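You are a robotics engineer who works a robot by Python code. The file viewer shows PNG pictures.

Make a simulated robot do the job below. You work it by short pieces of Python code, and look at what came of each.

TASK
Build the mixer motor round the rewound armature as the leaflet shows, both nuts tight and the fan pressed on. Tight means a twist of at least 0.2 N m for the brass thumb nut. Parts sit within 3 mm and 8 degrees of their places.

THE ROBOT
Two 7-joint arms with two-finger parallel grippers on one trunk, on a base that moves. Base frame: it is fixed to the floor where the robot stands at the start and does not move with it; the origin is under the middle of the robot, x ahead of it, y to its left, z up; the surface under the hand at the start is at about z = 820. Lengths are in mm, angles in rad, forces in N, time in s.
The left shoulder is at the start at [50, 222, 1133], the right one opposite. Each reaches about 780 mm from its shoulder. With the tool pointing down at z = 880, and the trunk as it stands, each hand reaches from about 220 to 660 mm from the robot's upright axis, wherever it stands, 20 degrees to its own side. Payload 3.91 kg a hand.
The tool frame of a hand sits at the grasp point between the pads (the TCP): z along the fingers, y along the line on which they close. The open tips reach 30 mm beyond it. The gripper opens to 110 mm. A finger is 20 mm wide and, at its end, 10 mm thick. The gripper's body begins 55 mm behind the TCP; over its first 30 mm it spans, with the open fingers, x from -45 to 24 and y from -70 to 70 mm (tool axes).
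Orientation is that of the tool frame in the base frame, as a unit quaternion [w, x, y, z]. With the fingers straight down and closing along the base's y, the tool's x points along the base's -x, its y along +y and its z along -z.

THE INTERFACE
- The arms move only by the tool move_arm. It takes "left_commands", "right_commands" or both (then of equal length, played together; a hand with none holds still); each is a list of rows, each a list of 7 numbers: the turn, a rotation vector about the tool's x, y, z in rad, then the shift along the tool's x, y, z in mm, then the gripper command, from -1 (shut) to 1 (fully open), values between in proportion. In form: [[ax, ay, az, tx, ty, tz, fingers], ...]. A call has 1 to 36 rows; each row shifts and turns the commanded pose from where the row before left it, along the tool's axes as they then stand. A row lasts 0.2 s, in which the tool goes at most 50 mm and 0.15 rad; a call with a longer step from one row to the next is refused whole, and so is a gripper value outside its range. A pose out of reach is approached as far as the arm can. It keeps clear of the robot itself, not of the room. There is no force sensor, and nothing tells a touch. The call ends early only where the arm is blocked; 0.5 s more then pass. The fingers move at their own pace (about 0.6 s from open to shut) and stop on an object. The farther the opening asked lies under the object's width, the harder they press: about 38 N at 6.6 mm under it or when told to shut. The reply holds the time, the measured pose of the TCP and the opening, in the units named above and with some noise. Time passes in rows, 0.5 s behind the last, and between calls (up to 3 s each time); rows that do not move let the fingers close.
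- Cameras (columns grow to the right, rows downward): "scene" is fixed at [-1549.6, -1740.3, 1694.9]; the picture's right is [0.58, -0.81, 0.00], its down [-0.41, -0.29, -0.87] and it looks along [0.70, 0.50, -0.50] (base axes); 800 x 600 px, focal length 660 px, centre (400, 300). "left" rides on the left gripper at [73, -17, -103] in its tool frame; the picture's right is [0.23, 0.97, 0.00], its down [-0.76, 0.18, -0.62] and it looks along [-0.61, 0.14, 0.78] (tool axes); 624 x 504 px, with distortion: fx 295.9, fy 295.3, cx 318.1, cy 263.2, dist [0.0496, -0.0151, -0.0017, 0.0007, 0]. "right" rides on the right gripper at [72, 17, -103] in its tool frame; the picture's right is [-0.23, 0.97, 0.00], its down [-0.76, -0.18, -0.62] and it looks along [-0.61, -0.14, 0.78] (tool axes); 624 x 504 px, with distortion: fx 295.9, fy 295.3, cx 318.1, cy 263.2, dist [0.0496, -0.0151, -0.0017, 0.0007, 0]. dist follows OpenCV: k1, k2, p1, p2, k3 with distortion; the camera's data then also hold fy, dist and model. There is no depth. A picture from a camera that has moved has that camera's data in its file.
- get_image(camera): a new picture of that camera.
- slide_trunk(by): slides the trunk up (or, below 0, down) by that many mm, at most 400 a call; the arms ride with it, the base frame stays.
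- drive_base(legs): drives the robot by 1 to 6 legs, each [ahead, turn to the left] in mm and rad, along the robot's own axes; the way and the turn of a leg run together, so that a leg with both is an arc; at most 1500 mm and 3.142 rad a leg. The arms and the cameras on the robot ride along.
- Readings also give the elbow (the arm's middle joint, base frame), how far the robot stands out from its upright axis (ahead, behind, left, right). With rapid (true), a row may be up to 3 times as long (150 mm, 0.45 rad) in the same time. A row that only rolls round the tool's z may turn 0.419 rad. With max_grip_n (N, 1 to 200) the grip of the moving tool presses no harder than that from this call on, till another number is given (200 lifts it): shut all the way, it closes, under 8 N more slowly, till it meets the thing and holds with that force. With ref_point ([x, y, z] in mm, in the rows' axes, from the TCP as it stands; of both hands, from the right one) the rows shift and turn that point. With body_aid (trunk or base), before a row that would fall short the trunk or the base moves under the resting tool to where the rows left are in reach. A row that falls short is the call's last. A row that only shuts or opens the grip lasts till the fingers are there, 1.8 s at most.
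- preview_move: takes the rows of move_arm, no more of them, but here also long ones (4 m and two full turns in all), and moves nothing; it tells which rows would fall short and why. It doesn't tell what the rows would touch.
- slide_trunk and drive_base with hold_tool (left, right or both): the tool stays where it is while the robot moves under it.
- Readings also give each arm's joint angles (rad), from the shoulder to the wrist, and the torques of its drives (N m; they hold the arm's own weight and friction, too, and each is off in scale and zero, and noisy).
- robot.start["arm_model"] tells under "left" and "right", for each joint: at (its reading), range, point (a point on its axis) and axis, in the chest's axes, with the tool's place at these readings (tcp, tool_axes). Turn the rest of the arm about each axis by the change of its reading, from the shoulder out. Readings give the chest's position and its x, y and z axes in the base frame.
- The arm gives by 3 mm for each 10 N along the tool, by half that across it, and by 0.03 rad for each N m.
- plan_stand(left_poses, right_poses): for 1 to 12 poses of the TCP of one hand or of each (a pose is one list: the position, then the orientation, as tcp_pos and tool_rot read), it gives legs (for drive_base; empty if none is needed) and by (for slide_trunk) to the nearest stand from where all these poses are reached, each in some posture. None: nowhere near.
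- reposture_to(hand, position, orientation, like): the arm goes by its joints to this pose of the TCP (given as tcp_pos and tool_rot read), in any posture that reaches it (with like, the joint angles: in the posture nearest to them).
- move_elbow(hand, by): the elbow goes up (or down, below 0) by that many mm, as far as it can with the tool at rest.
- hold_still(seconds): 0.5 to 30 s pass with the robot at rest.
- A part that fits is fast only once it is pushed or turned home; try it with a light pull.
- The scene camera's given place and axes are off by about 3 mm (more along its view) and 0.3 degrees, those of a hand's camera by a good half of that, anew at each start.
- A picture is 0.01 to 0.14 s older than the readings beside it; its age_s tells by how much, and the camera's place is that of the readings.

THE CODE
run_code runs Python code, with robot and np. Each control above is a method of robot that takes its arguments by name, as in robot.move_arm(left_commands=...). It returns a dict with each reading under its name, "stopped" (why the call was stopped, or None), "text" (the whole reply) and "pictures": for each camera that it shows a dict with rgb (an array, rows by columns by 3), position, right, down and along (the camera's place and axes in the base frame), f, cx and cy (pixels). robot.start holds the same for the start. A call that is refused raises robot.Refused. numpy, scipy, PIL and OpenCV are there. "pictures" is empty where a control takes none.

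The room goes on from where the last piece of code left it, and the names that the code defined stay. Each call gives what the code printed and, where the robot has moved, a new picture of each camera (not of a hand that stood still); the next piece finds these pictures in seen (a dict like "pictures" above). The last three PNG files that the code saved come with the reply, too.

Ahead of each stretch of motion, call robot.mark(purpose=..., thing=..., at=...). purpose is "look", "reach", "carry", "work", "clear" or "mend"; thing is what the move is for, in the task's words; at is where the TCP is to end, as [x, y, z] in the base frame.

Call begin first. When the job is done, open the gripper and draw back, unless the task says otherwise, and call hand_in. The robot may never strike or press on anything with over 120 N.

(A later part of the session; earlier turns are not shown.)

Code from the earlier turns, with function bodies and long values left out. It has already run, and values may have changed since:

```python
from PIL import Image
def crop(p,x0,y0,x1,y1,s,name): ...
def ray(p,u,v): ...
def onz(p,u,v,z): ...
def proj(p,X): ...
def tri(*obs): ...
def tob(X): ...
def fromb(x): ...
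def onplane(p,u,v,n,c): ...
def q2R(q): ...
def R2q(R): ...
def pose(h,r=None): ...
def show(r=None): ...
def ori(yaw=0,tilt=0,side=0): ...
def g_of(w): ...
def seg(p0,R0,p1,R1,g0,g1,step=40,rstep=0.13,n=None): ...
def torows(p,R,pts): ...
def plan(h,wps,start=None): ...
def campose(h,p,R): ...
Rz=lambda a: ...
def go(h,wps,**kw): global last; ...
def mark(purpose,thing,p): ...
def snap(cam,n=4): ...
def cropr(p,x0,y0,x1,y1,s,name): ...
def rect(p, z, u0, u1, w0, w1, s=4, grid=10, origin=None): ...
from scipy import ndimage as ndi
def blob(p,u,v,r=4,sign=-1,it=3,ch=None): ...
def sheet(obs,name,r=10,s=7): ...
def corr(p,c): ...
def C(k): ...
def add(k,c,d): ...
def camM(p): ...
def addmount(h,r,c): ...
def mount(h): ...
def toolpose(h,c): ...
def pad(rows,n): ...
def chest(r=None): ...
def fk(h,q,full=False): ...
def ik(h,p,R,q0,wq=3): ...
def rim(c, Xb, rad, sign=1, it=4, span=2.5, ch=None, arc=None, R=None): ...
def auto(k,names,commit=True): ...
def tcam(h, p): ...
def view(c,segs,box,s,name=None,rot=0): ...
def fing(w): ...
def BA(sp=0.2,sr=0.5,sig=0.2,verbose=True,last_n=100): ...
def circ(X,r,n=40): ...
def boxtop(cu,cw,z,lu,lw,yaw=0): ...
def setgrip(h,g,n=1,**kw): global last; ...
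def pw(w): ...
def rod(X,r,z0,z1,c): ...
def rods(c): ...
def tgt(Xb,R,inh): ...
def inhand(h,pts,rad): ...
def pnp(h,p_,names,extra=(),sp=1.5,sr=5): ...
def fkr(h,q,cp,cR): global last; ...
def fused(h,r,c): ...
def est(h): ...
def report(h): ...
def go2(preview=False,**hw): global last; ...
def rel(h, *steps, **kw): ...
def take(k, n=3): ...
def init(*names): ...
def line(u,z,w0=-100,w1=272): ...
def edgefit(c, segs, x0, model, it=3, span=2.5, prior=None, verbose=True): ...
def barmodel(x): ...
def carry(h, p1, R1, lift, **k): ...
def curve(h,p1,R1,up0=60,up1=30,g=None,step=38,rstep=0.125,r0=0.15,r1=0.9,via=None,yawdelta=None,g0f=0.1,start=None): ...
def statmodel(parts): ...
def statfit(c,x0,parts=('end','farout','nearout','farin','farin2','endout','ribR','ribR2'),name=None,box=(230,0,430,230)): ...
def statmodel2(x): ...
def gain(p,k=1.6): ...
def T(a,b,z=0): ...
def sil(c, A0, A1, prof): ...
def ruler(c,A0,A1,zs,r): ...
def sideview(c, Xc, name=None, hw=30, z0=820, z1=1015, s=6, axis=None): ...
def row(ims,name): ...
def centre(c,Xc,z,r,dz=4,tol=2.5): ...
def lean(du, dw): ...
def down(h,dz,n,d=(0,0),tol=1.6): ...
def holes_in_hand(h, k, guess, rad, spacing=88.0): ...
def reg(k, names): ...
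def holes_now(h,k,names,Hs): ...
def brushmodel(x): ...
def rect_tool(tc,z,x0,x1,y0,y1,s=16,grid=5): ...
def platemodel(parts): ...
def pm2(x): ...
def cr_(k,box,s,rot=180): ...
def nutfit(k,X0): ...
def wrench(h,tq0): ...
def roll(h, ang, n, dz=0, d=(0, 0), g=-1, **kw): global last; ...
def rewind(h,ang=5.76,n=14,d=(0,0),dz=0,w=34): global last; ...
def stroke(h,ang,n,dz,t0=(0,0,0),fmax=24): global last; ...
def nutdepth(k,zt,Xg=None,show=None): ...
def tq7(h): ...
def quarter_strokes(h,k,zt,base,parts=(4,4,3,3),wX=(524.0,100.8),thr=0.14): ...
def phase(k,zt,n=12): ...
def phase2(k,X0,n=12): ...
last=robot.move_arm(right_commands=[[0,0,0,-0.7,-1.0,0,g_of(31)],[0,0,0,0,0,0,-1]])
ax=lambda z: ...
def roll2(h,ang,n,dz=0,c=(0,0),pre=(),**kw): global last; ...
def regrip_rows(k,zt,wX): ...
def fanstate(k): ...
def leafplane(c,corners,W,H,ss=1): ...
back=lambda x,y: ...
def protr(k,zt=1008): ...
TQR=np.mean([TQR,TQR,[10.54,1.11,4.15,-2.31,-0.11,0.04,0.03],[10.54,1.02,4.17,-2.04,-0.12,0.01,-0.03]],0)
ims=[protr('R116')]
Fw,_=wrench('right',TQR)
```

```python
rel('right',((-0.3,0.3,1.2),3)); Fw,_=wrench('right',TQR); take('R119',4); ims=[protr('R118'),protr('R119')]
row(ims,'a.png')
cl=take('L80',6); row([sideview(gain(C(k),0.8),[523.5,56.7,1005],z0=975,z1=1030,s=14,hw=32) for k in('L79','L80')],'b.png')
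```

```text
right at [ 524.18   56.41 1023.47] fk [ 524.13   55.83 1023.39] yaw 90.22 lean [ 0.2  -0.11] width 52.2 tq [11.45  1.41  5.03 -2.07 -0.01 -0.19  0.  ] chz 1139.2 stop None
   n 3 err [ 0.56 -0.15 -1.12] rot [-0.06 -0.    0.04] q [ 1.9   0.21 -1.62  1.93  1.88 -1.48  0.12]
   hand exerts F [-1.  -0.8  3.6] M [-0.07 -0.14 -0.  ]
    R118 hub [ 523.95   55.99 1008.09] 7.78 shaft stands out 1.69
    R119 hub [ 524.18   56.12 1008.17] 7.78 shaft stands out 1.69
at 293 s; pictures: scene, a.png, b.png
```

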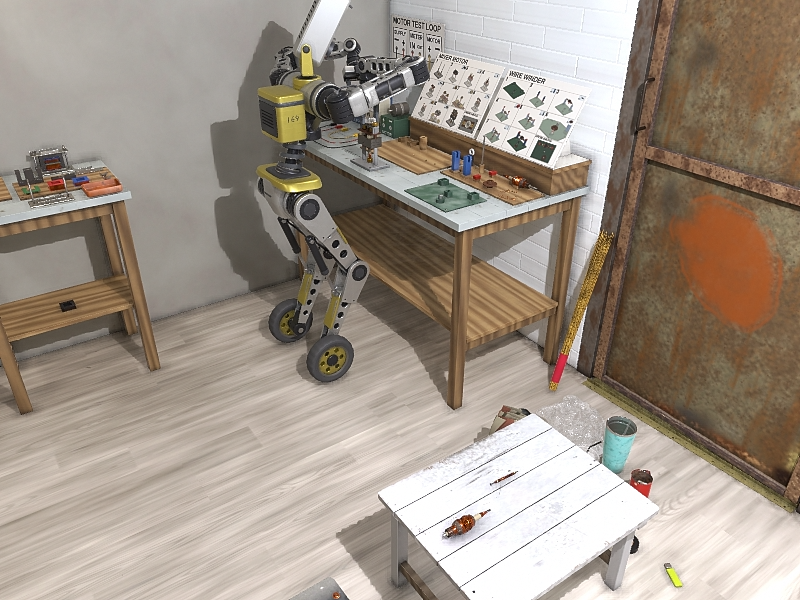

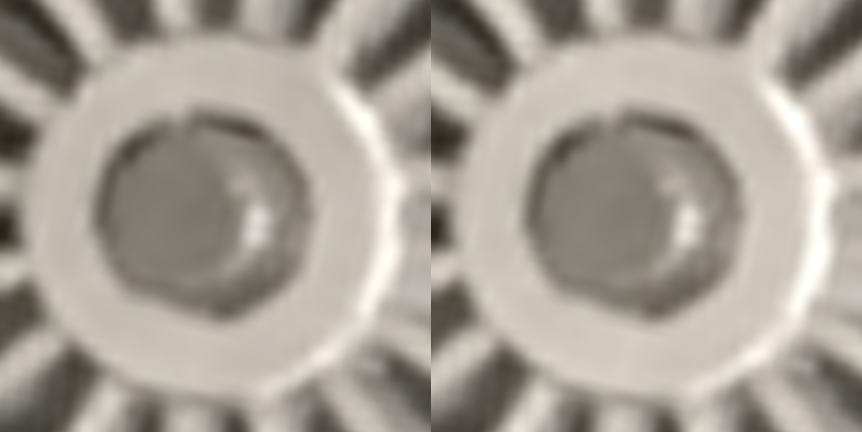

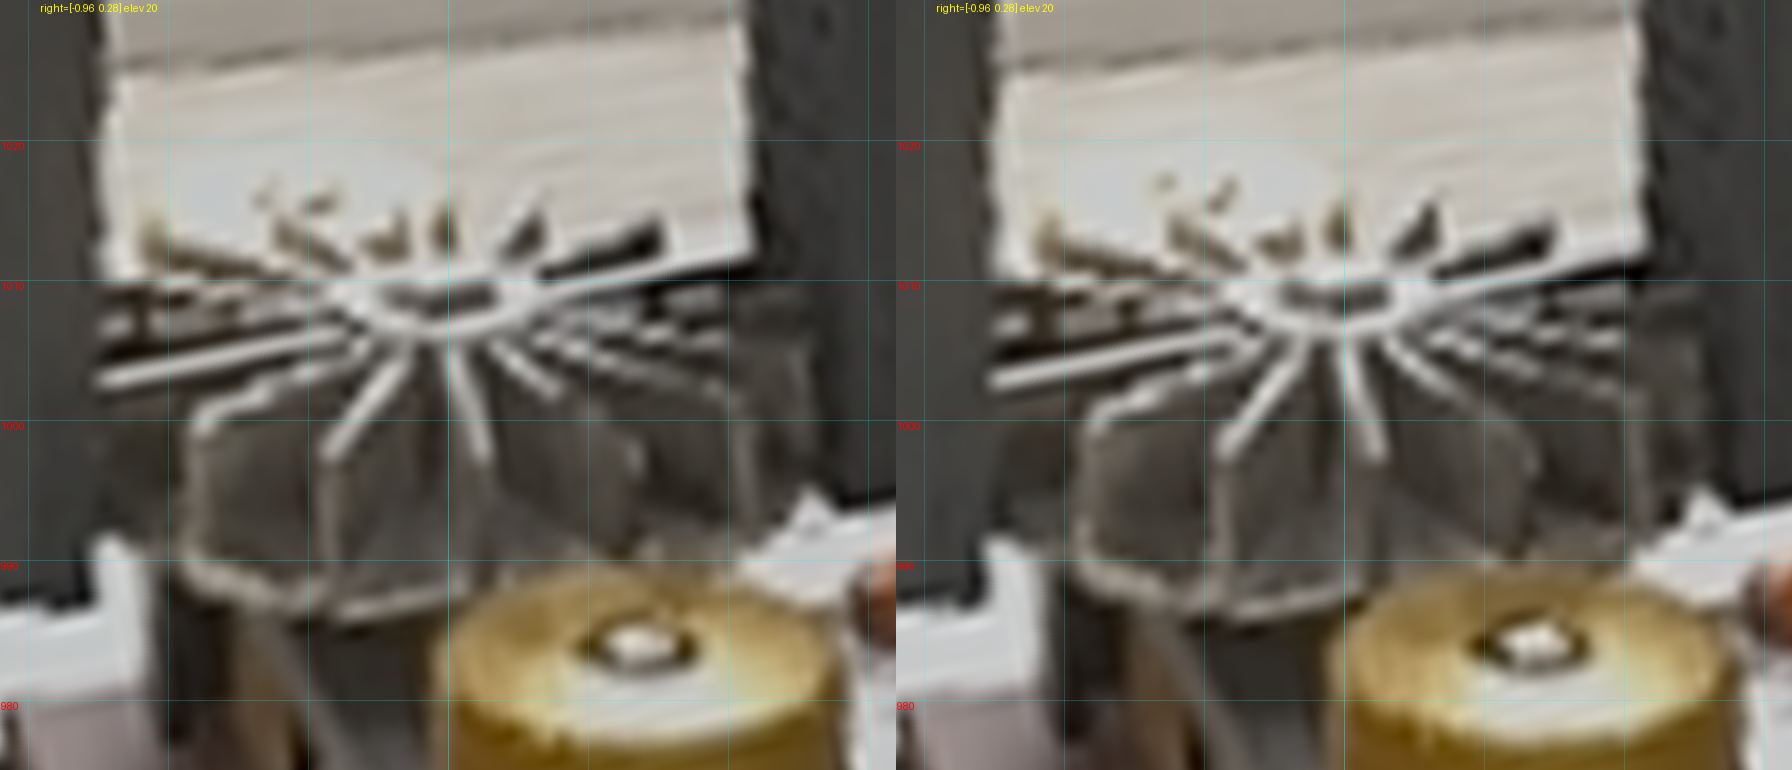

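```python
mark('work','fan',[523.6,56.7,1038])
p,R=est('right'); x=tob(p); Xc=np.array([523.6,56.6,0])
w=[dict(p=x+[0,0,-1.6],R=R,n=1),dict(p=x+[0,0,-1.6],R=R,g=g_of(62),n=1),dict(p=x+[0,0,8],R=R,n=1),dict(p=x+[0,0,19],R=R,n=1),dict(p=x+[-0.3,0.3,21],R=R,g=g_of(50),n=1),dict(p=x+[-0.3,0.3,21],R=R,g=g_of(11.5),n=1)]
go2(right=w)
TQ3=np.array(last['right_joint torques'])
c=take('R120',5); p,R=c['tool']; _,X,r,e=rim(c,[523.6,56.6,1008],7.6,sign=-1); _,Xn,rn,en=rim(c,[523.3,13.3,1001.3],2.0,sign=-1)
print('hub',X,r,e,'rod',Xn,'tips',tob(p+R@np.array([0,0,30])))
cl=take('L81',6); row([sideview(gain(C(k),0.8),[523.5,56.7,1005],z0=975,z1=1030,s=14,hw=32) for k in('L80','L81')],'b.png')
view(gain(c,1.0),[],(258,150,378,275),7,'a.png')
```

```text
right at [ 523.07   56.74 1045.79] fk [ 523.01   56.52 1045.88] yaw 90.29 lean [0.1 0. ] width 11.1 tq [10.81  1.56  4.23 -2.08 -0.11  0.02  0.  ] chz 1139.2 stop None
   n 6 err [-0.81  0.03  1.32] rot [0.11 0.1  0.07] q [ 1.93  0.22 -1.58  1.91  1.93 -1.52  0.1 ]
hub [ 522.51   55.39 1008.  ] 7.983044185375634 0.31152373652431453 rod [ 522.73   12.65 1001.3 ] tips [ 523.13   56.73 1015.79]
at 295 s; pictures: scene, right, b.png, a.png
```

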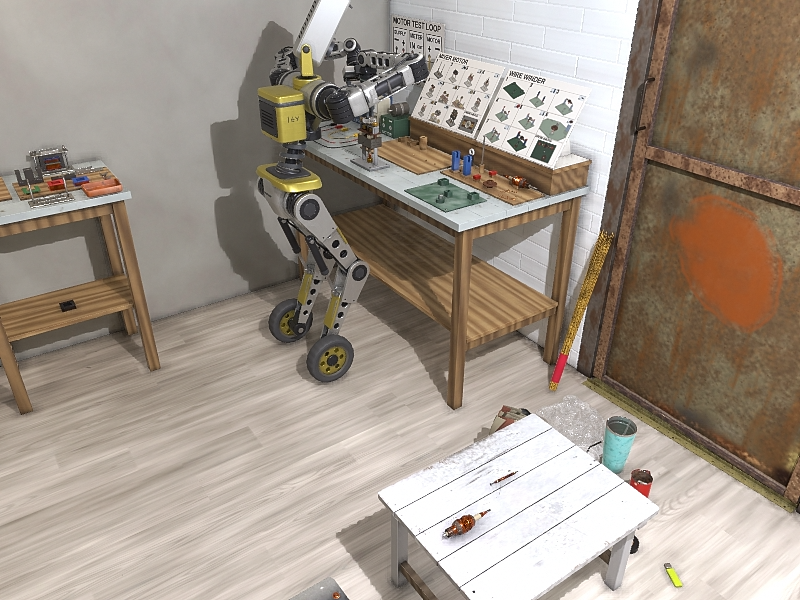

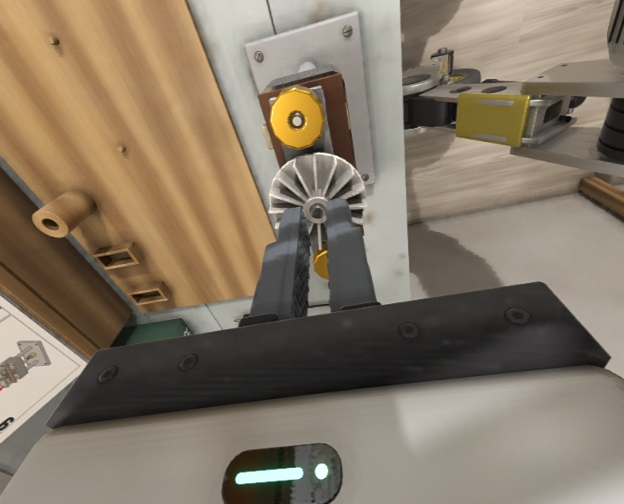

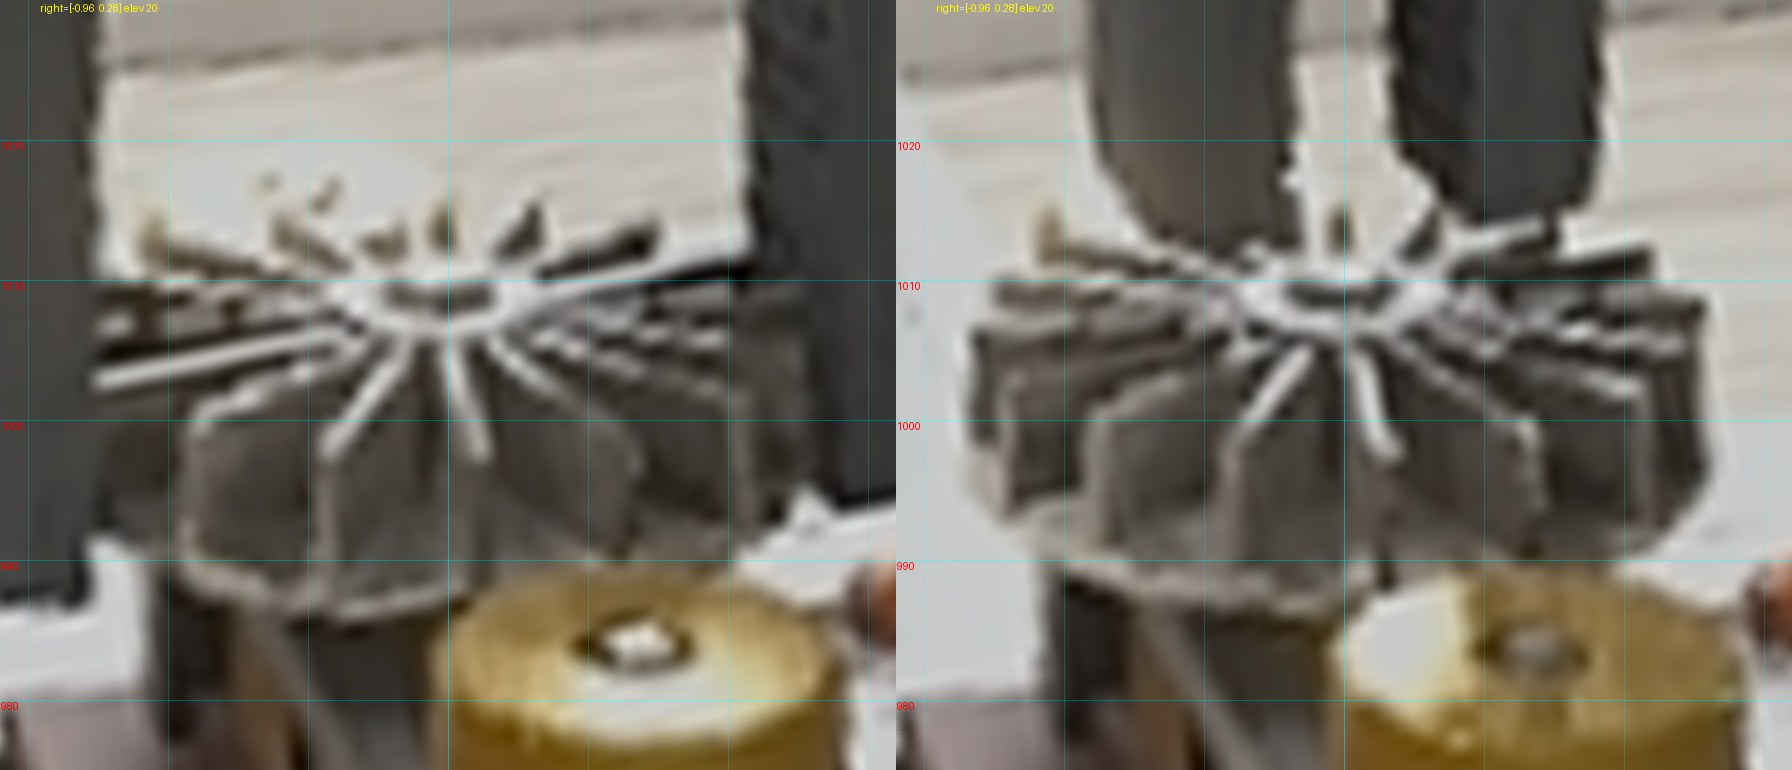

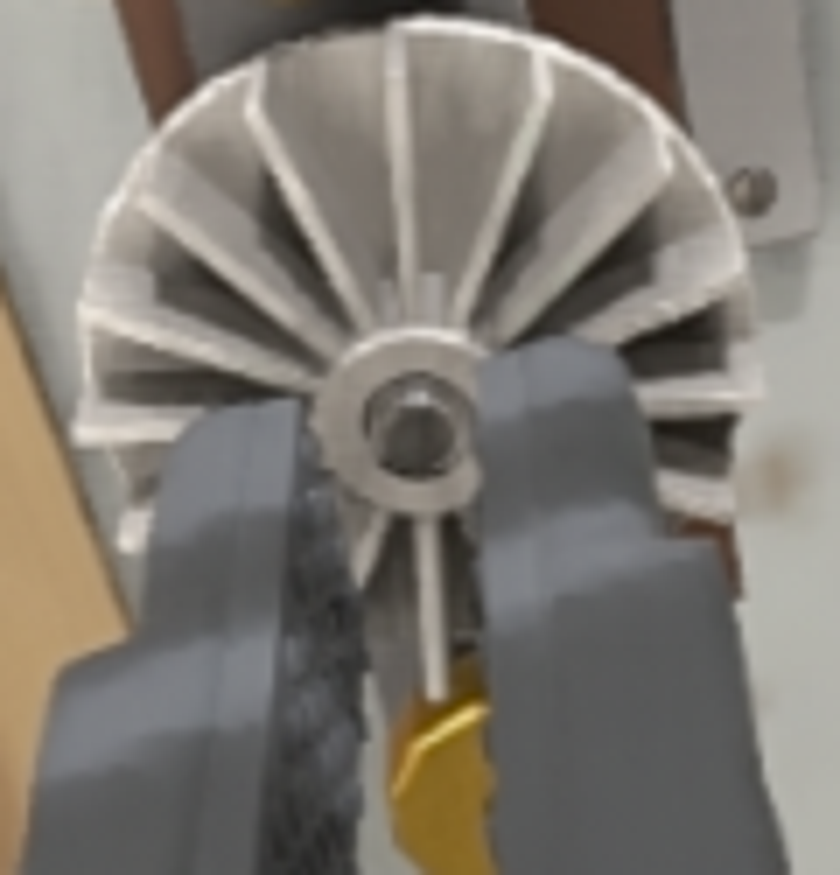

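```python
TQ3=(TQ3+TQR)/2
rel('right',((-0.1,-0.4,-7.8),2),((0,0,-18),6)); Fw,_=wrench('right',TQ3)
c=take('R121',5)
cl=take('L82',6); row([sideview(gain(C(k),0.8),[523.5,56.7,1005],z0=975,z1=1030,s=14,hw=32) for k in('L81','L82')],'b.png')
view(gain(c,1.0),[],(258,160,378,285),7,'a.png')
```

```text
right at [ 521.93   57.89 1038.5 ] fk [ 522.31   57.95 1038.87] yaw 90.16 lean [0.49 0.18] width 11.1 tq [-0.38 -2.94 -7.26  1.57 -0.38  0.43  0.05] chz 1139.7 stop None
   n 8 err [-1.05  1.56 18.52] rot [ 0.18 -0.39 -0.13] q [ 1.93  0.21 -1.6   1.92  1.91 -1.5   0.11]
   hand exerts F [  0.9   3.2 -42.5] M [-0.23 -0.11 -0.05]
at 297 s; pictures: scene, right, b.png, a.png
```

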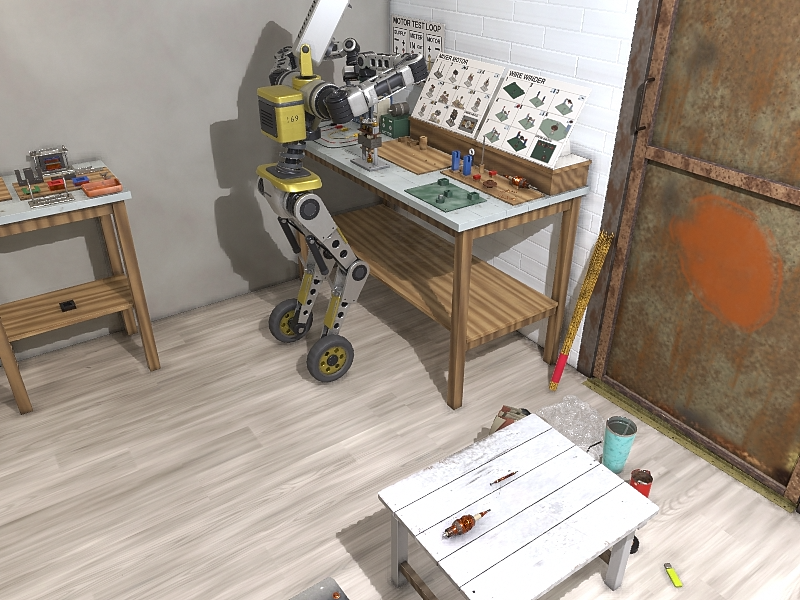

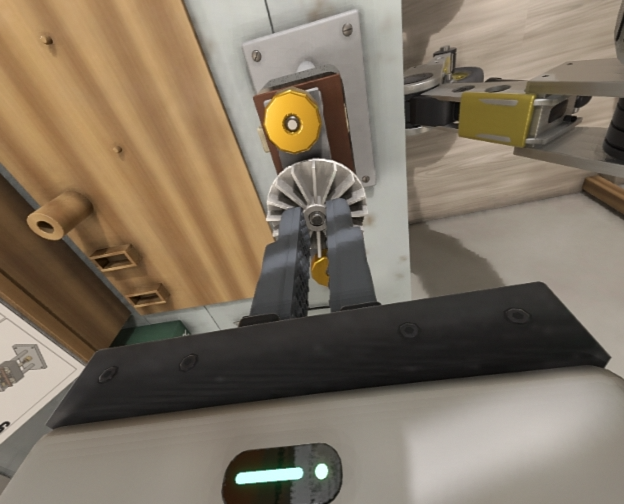

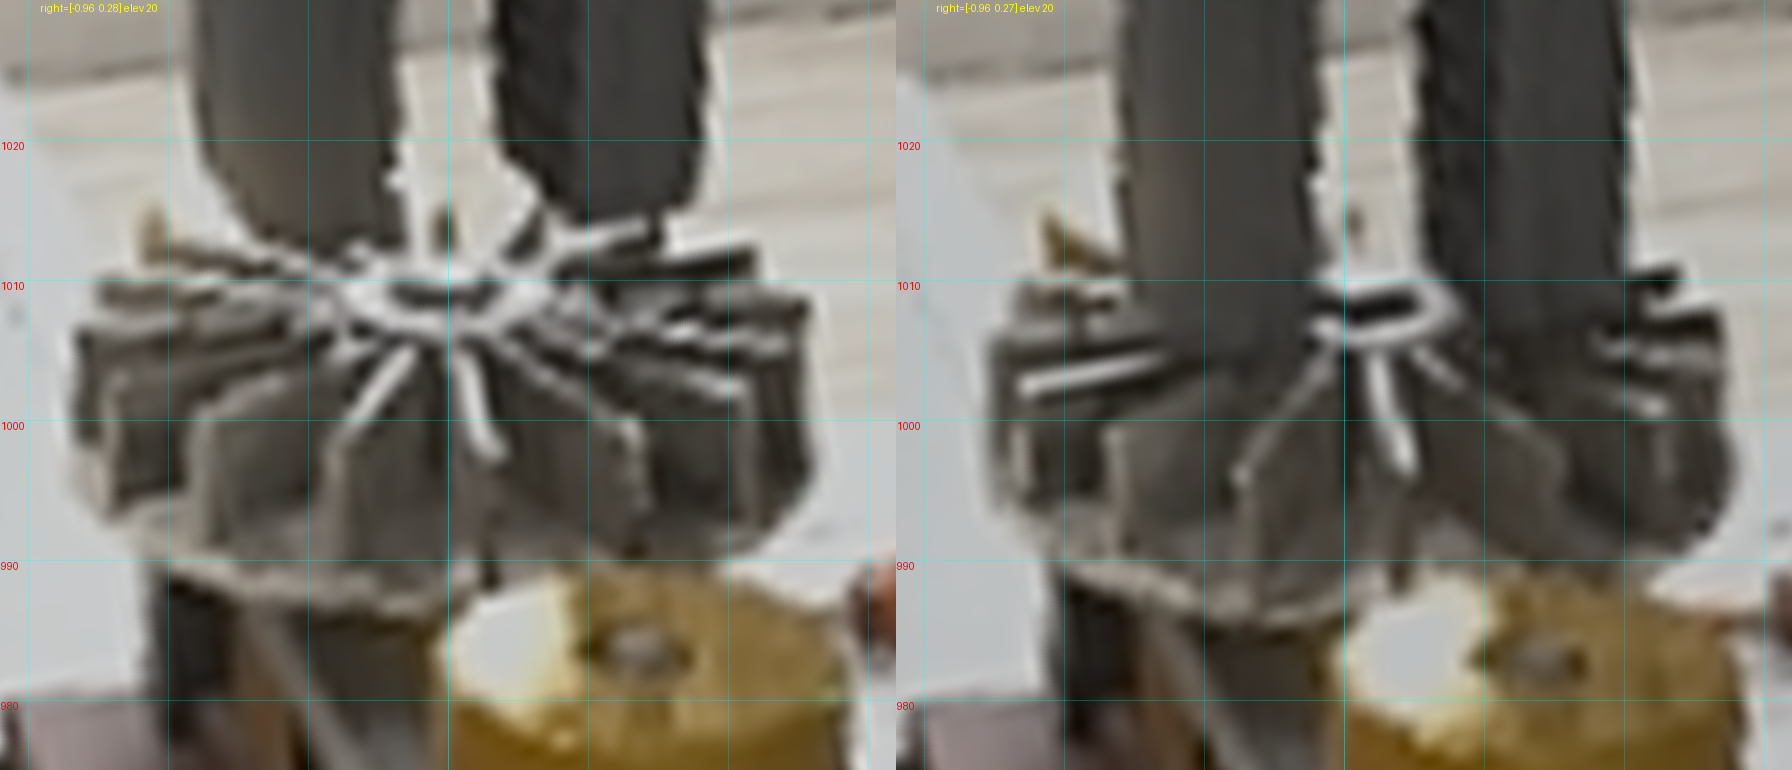

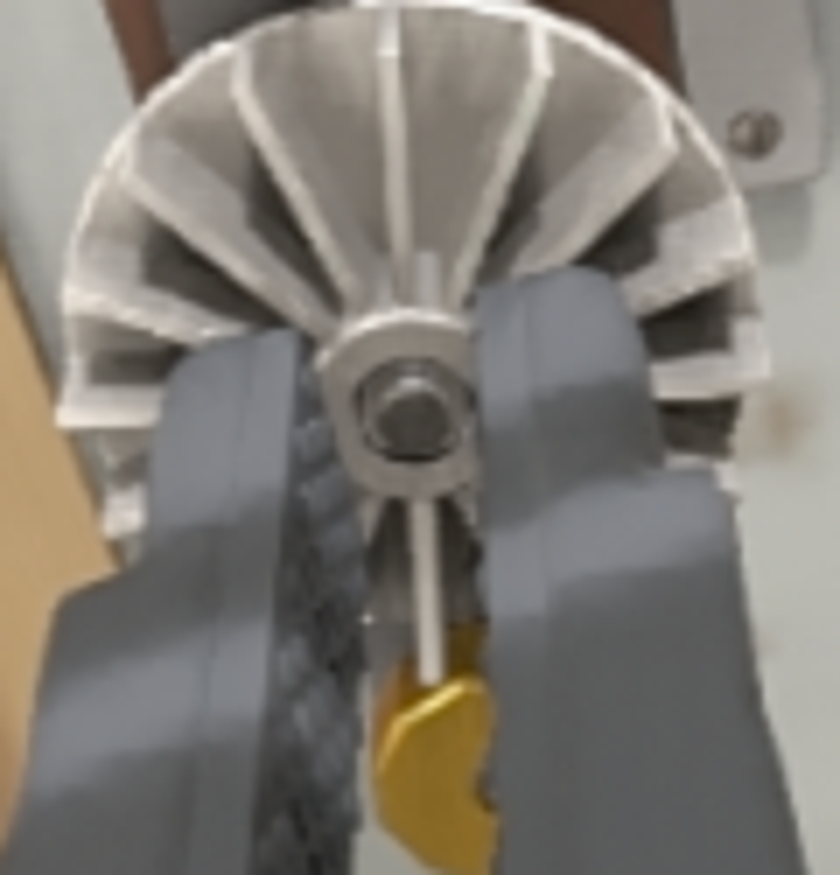

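```python
rel('right',((0.6,-0.6,-7),4)); Fw,_=wrench('right',TQ3)
c=take('R122',5)
cl=take('L83',6); row([sideview(gain(C(k),0.8),[523.5,56.7,1005],z0=975,z1=1030,s=14,hw=32) for k in('L82','L83')],'b.png')
row([view(gain(C(k),1.0),[],(288,190,348,250),10) for k in('R121','R122')],'a.png')
```

```text
right at [ 521.77   58.46 1038.26] fk [ 521.77   58.75 1038.37] yaw 90.12 lean [0.45 0.25] width 11.1 tq [ -5.39  -4.22 -11.33   2.83  -0.75   0.67  -0.01] chz 1139.7 stop None
   n 4 err [-0.75  1.18  6.76] rot [ 0.07  0.04 -0.05] q [ 1.93  0.21 -1.6   1.92  1.91 -1.5   0.11]
   hand exerts F [  2.1   4.4 -59.1] M [-0.15 -0.18  0.01]
at 298 s; pictures: scene, b.png, a.png
```

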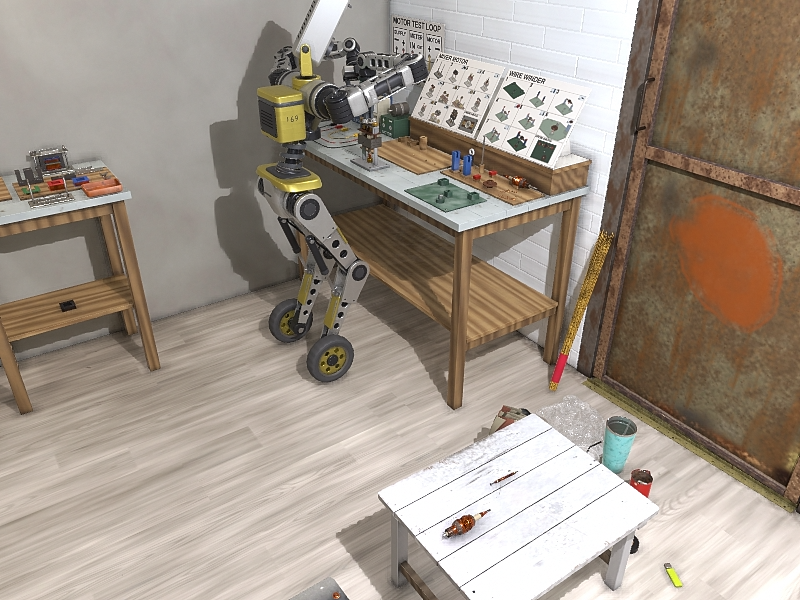

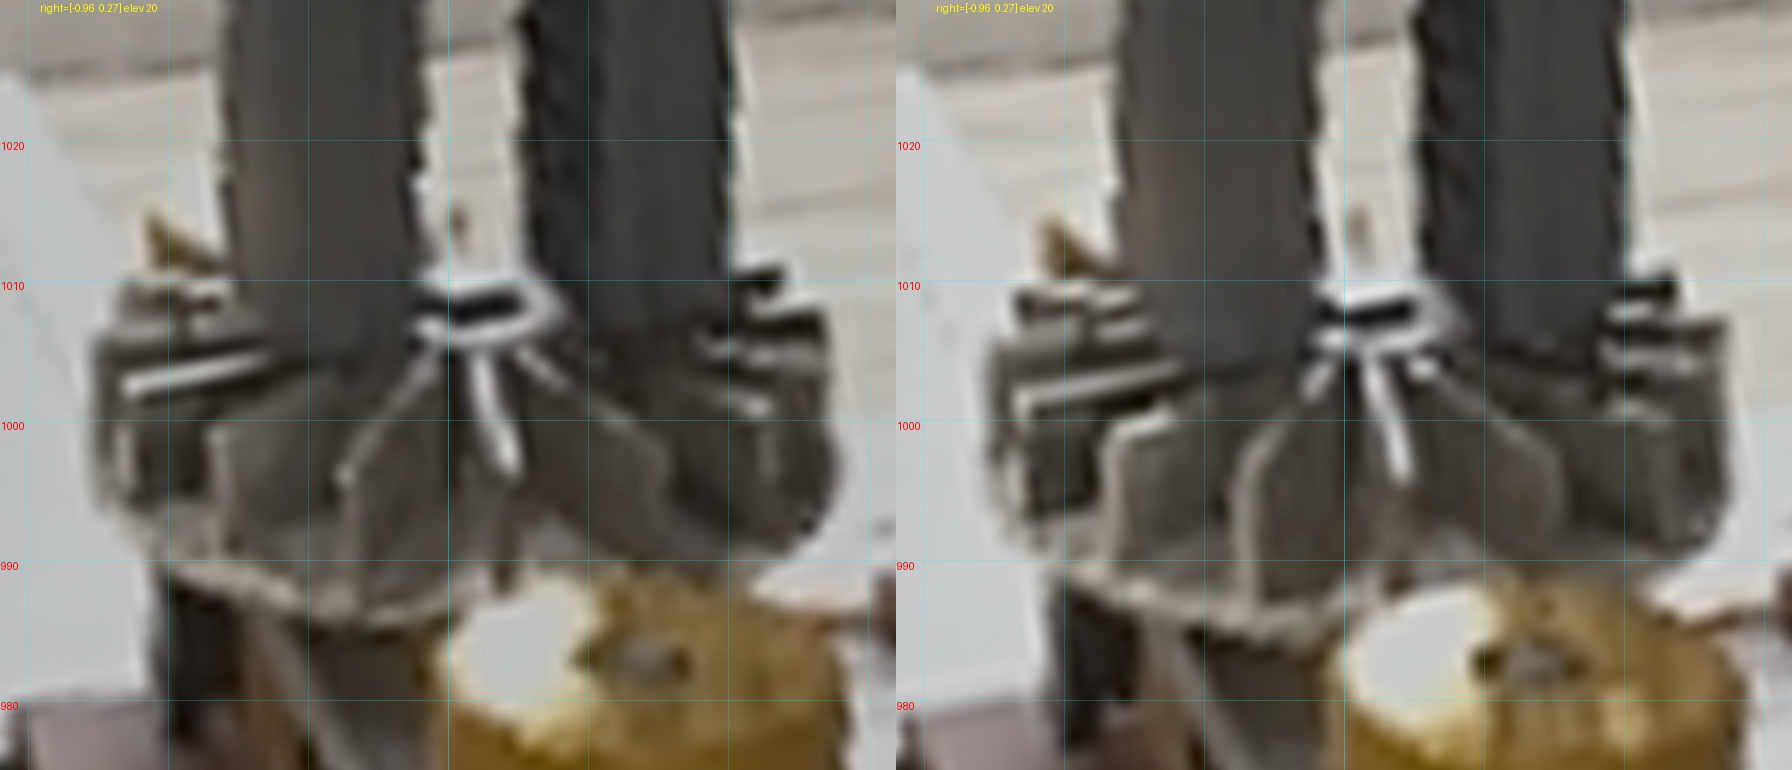

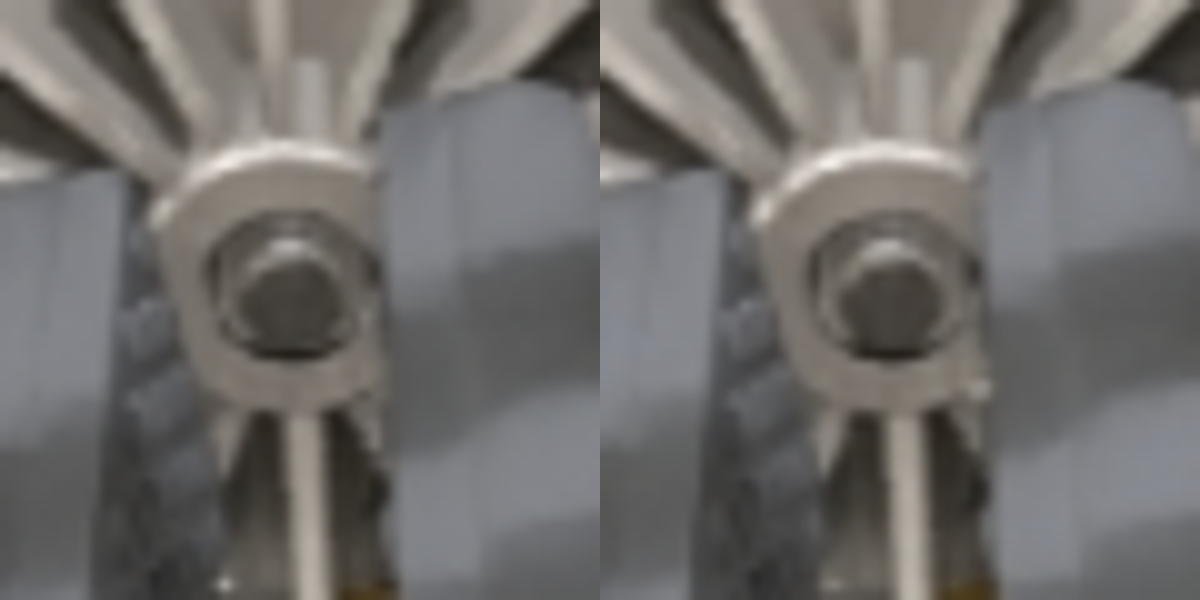

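```python
mark('clear','fan',[665,-35,1075])
p,R=est('right'); x=tob(p)
# the aim is 25 mm under the hand: take that back first
w=[dict(p=x+[0,0,10],R=R,n=1),dict(p=x+[0,0,22],R=R,n=1),dict(p=x+[0,0,32],R=R,n=1),dict(p=x+[0,0,46],R=R,n=1)]
w+=curve('right',[665,-35,1075+25],ori(150,30),up0=35,up1=5,g=g_of(90),start=x+[0,0,46])
print(go2(right=w))
cr=take('R123',8); cl=take('L84',8)
row([sideview(gain(cr,1.1),[523.5,56.7,960],z0=815,z1=1030,s=4.5,hw=85),sideview(gain(cl,0.9),[523.5,56.7,960],z0=815,z1=1030,s=4.5,hw=70)],'a.png')
row([sideview(gain(cr,1.2),[523.5,56.7,985],z0=940,z1=1025,s=9,hw=60),sideview(gain(cl,0.8),[523.5,56.7,1005],z0=940,z1=1025,s=9,hw=38)],'b.png')
```

```text
right at [ 667.54  -37.13 1074.54] fk [ 667.72  -37.05 1074.98] yaw 149.81 lean [-25.28  14.05] width 90.2 tq [15.28 -0.18  4.2  -0.12  0.29 -0.04  0.01] chz 1141.7 stop None
   n 19 err [  2.54  -2.13 -25.46] rot [-0.27  0.51  0.09] q [ 1.67  0.36 -1.4   1.17  2.12 -1.89 -1.66]
True
at 302 s; pictures: scene, right, a.png, b.png
```

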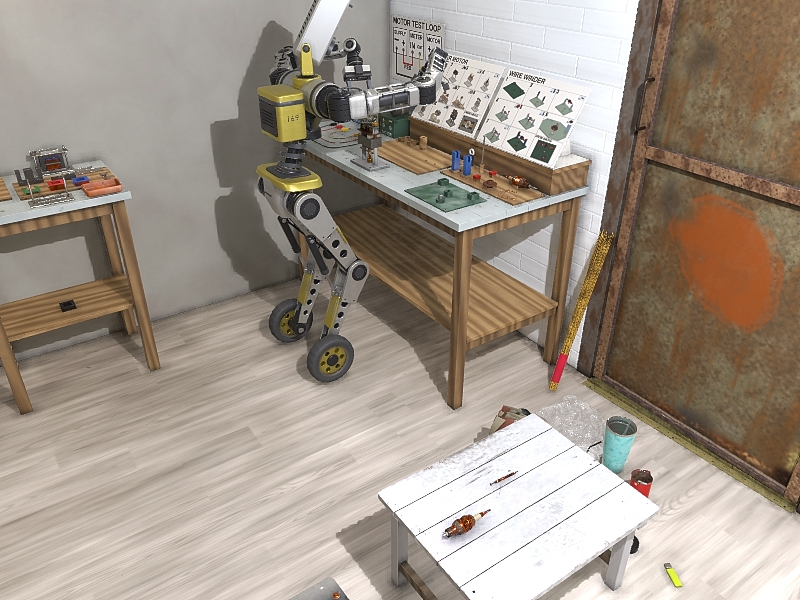

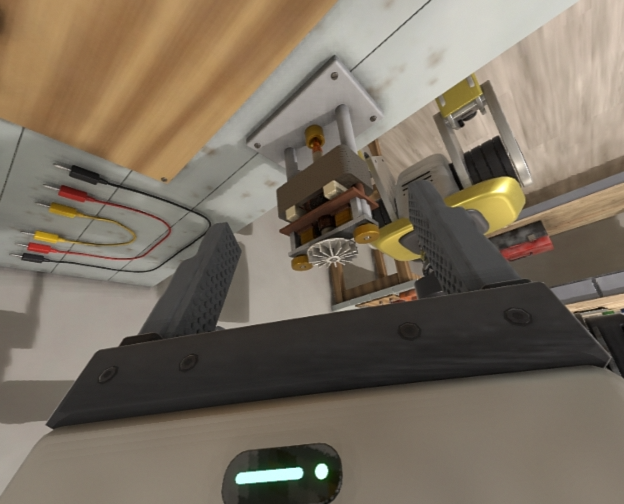

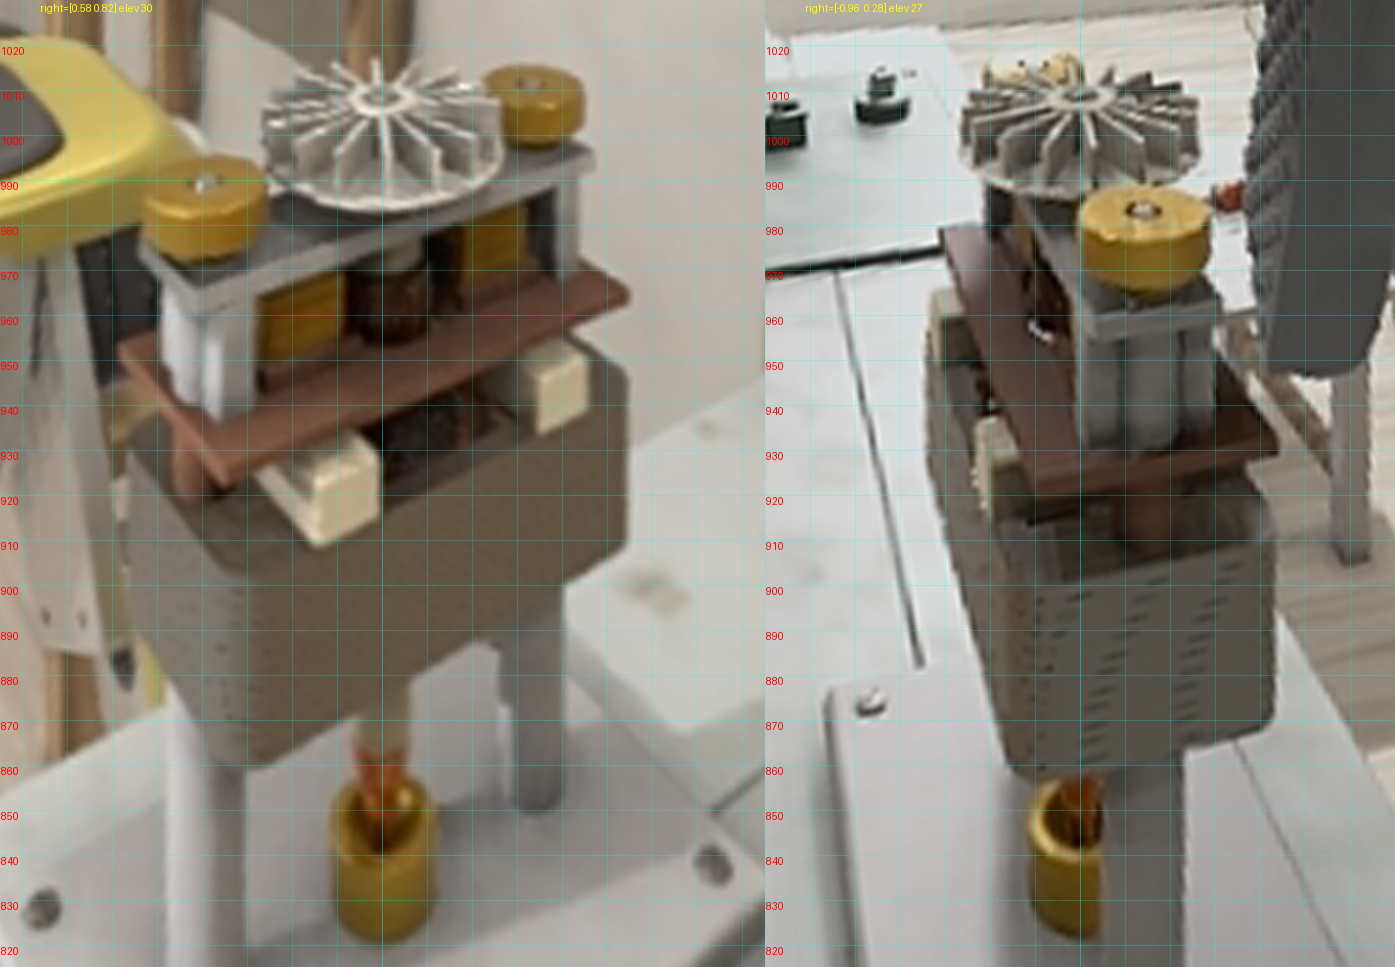

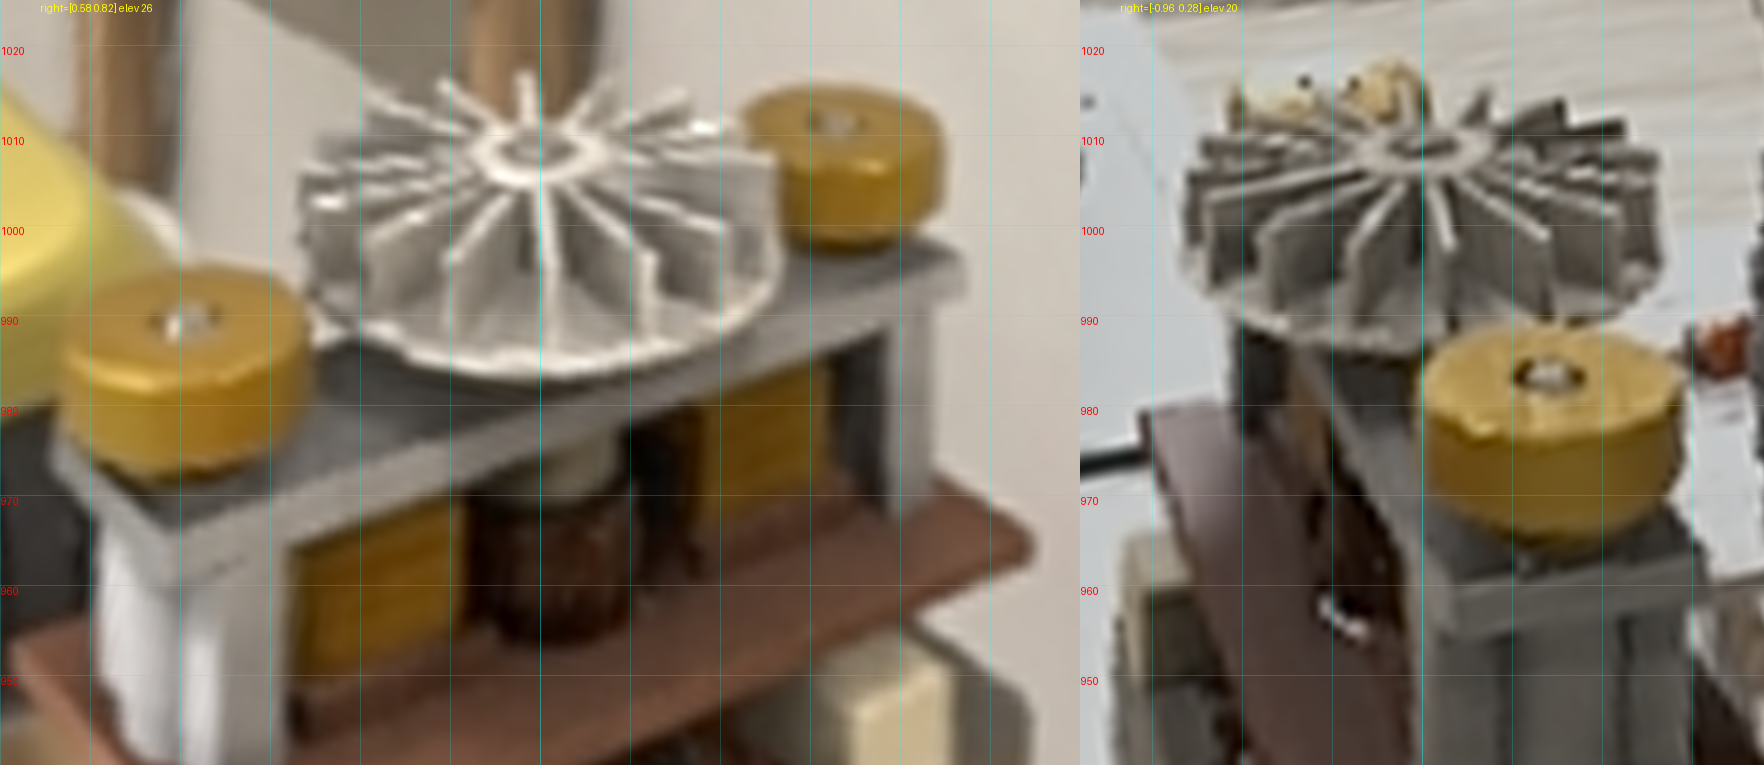

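```python
s0=robot.start['pictures']['scene']['rgb']; s1=snap('scene',4)['rgb']
box=(290,10,600,235)
row([Image.fromarray(s).crop(box).resize((930,675),Image.BICUBIC) for s in(s0,s1)],'a.png')
d=np.abs(ndi.gaussian_filter(s0.astype(float),(1,1,0))-ndi.gaussian_filter(s1.astype(float),(1,1,0))).max(2)
Image.fromarray(np.clip(d*4,0,255).astype(np.uint8)).save('b.png')
print(last['left_width'],last['right_width'],tob(np.array(last['left_tcp_pos'])),tob(np.array(last['right_tcp_pos'])))
```

```text
70.1 90.2 [ 591.2   228.51 1073.1 ] [ 667.52  -36.87 1074.  ]
at 302 s; pictures: a.png, b.png
```

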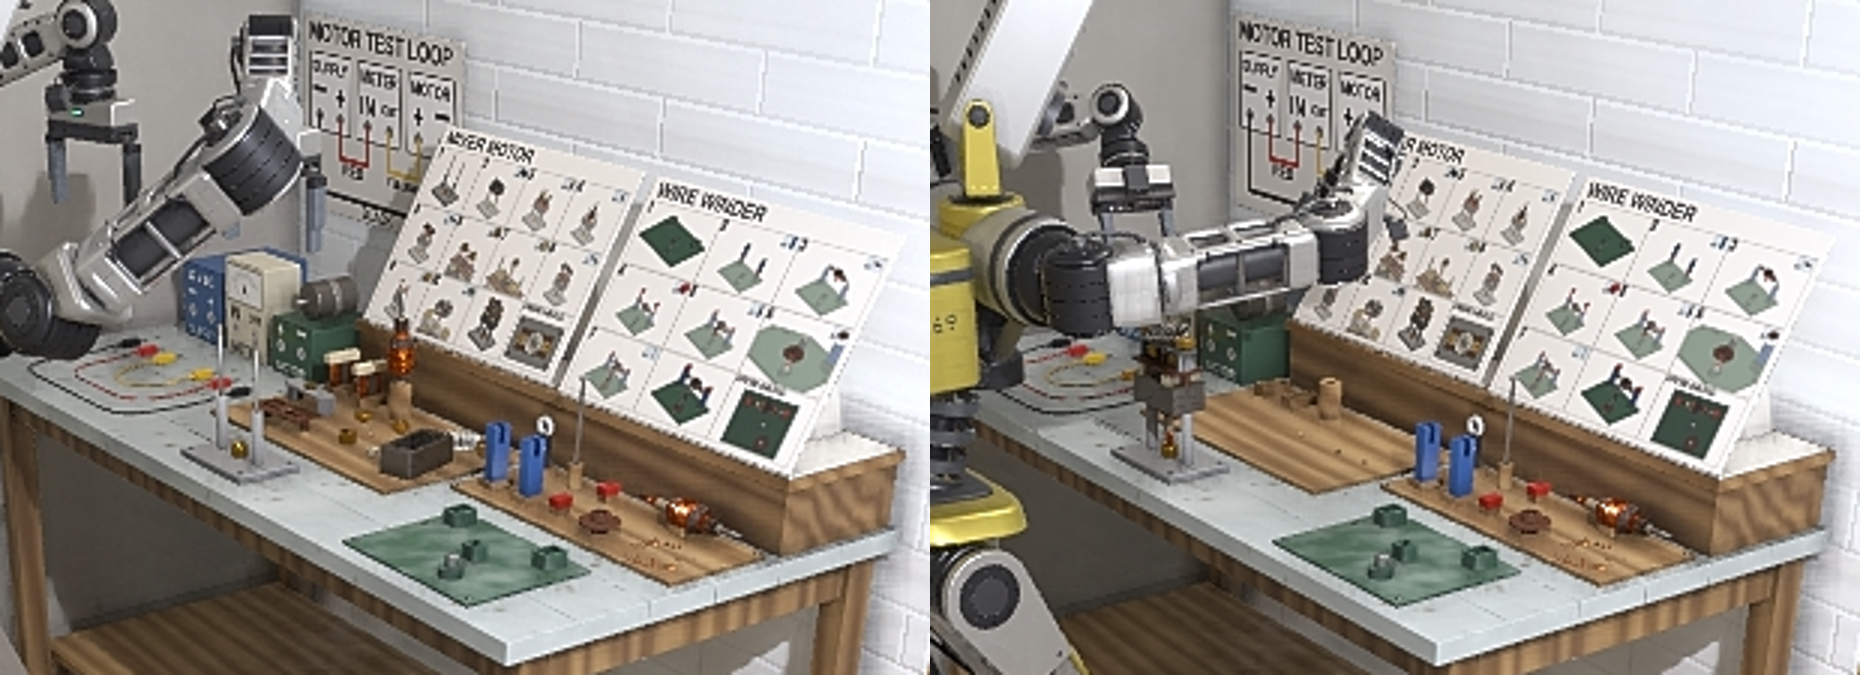

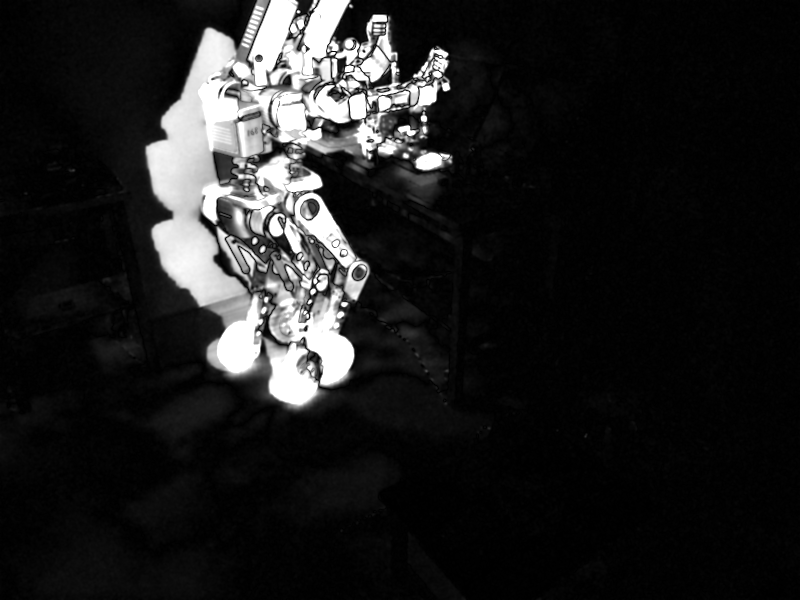

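Request:
hand_in()

```text
Handed in.
```

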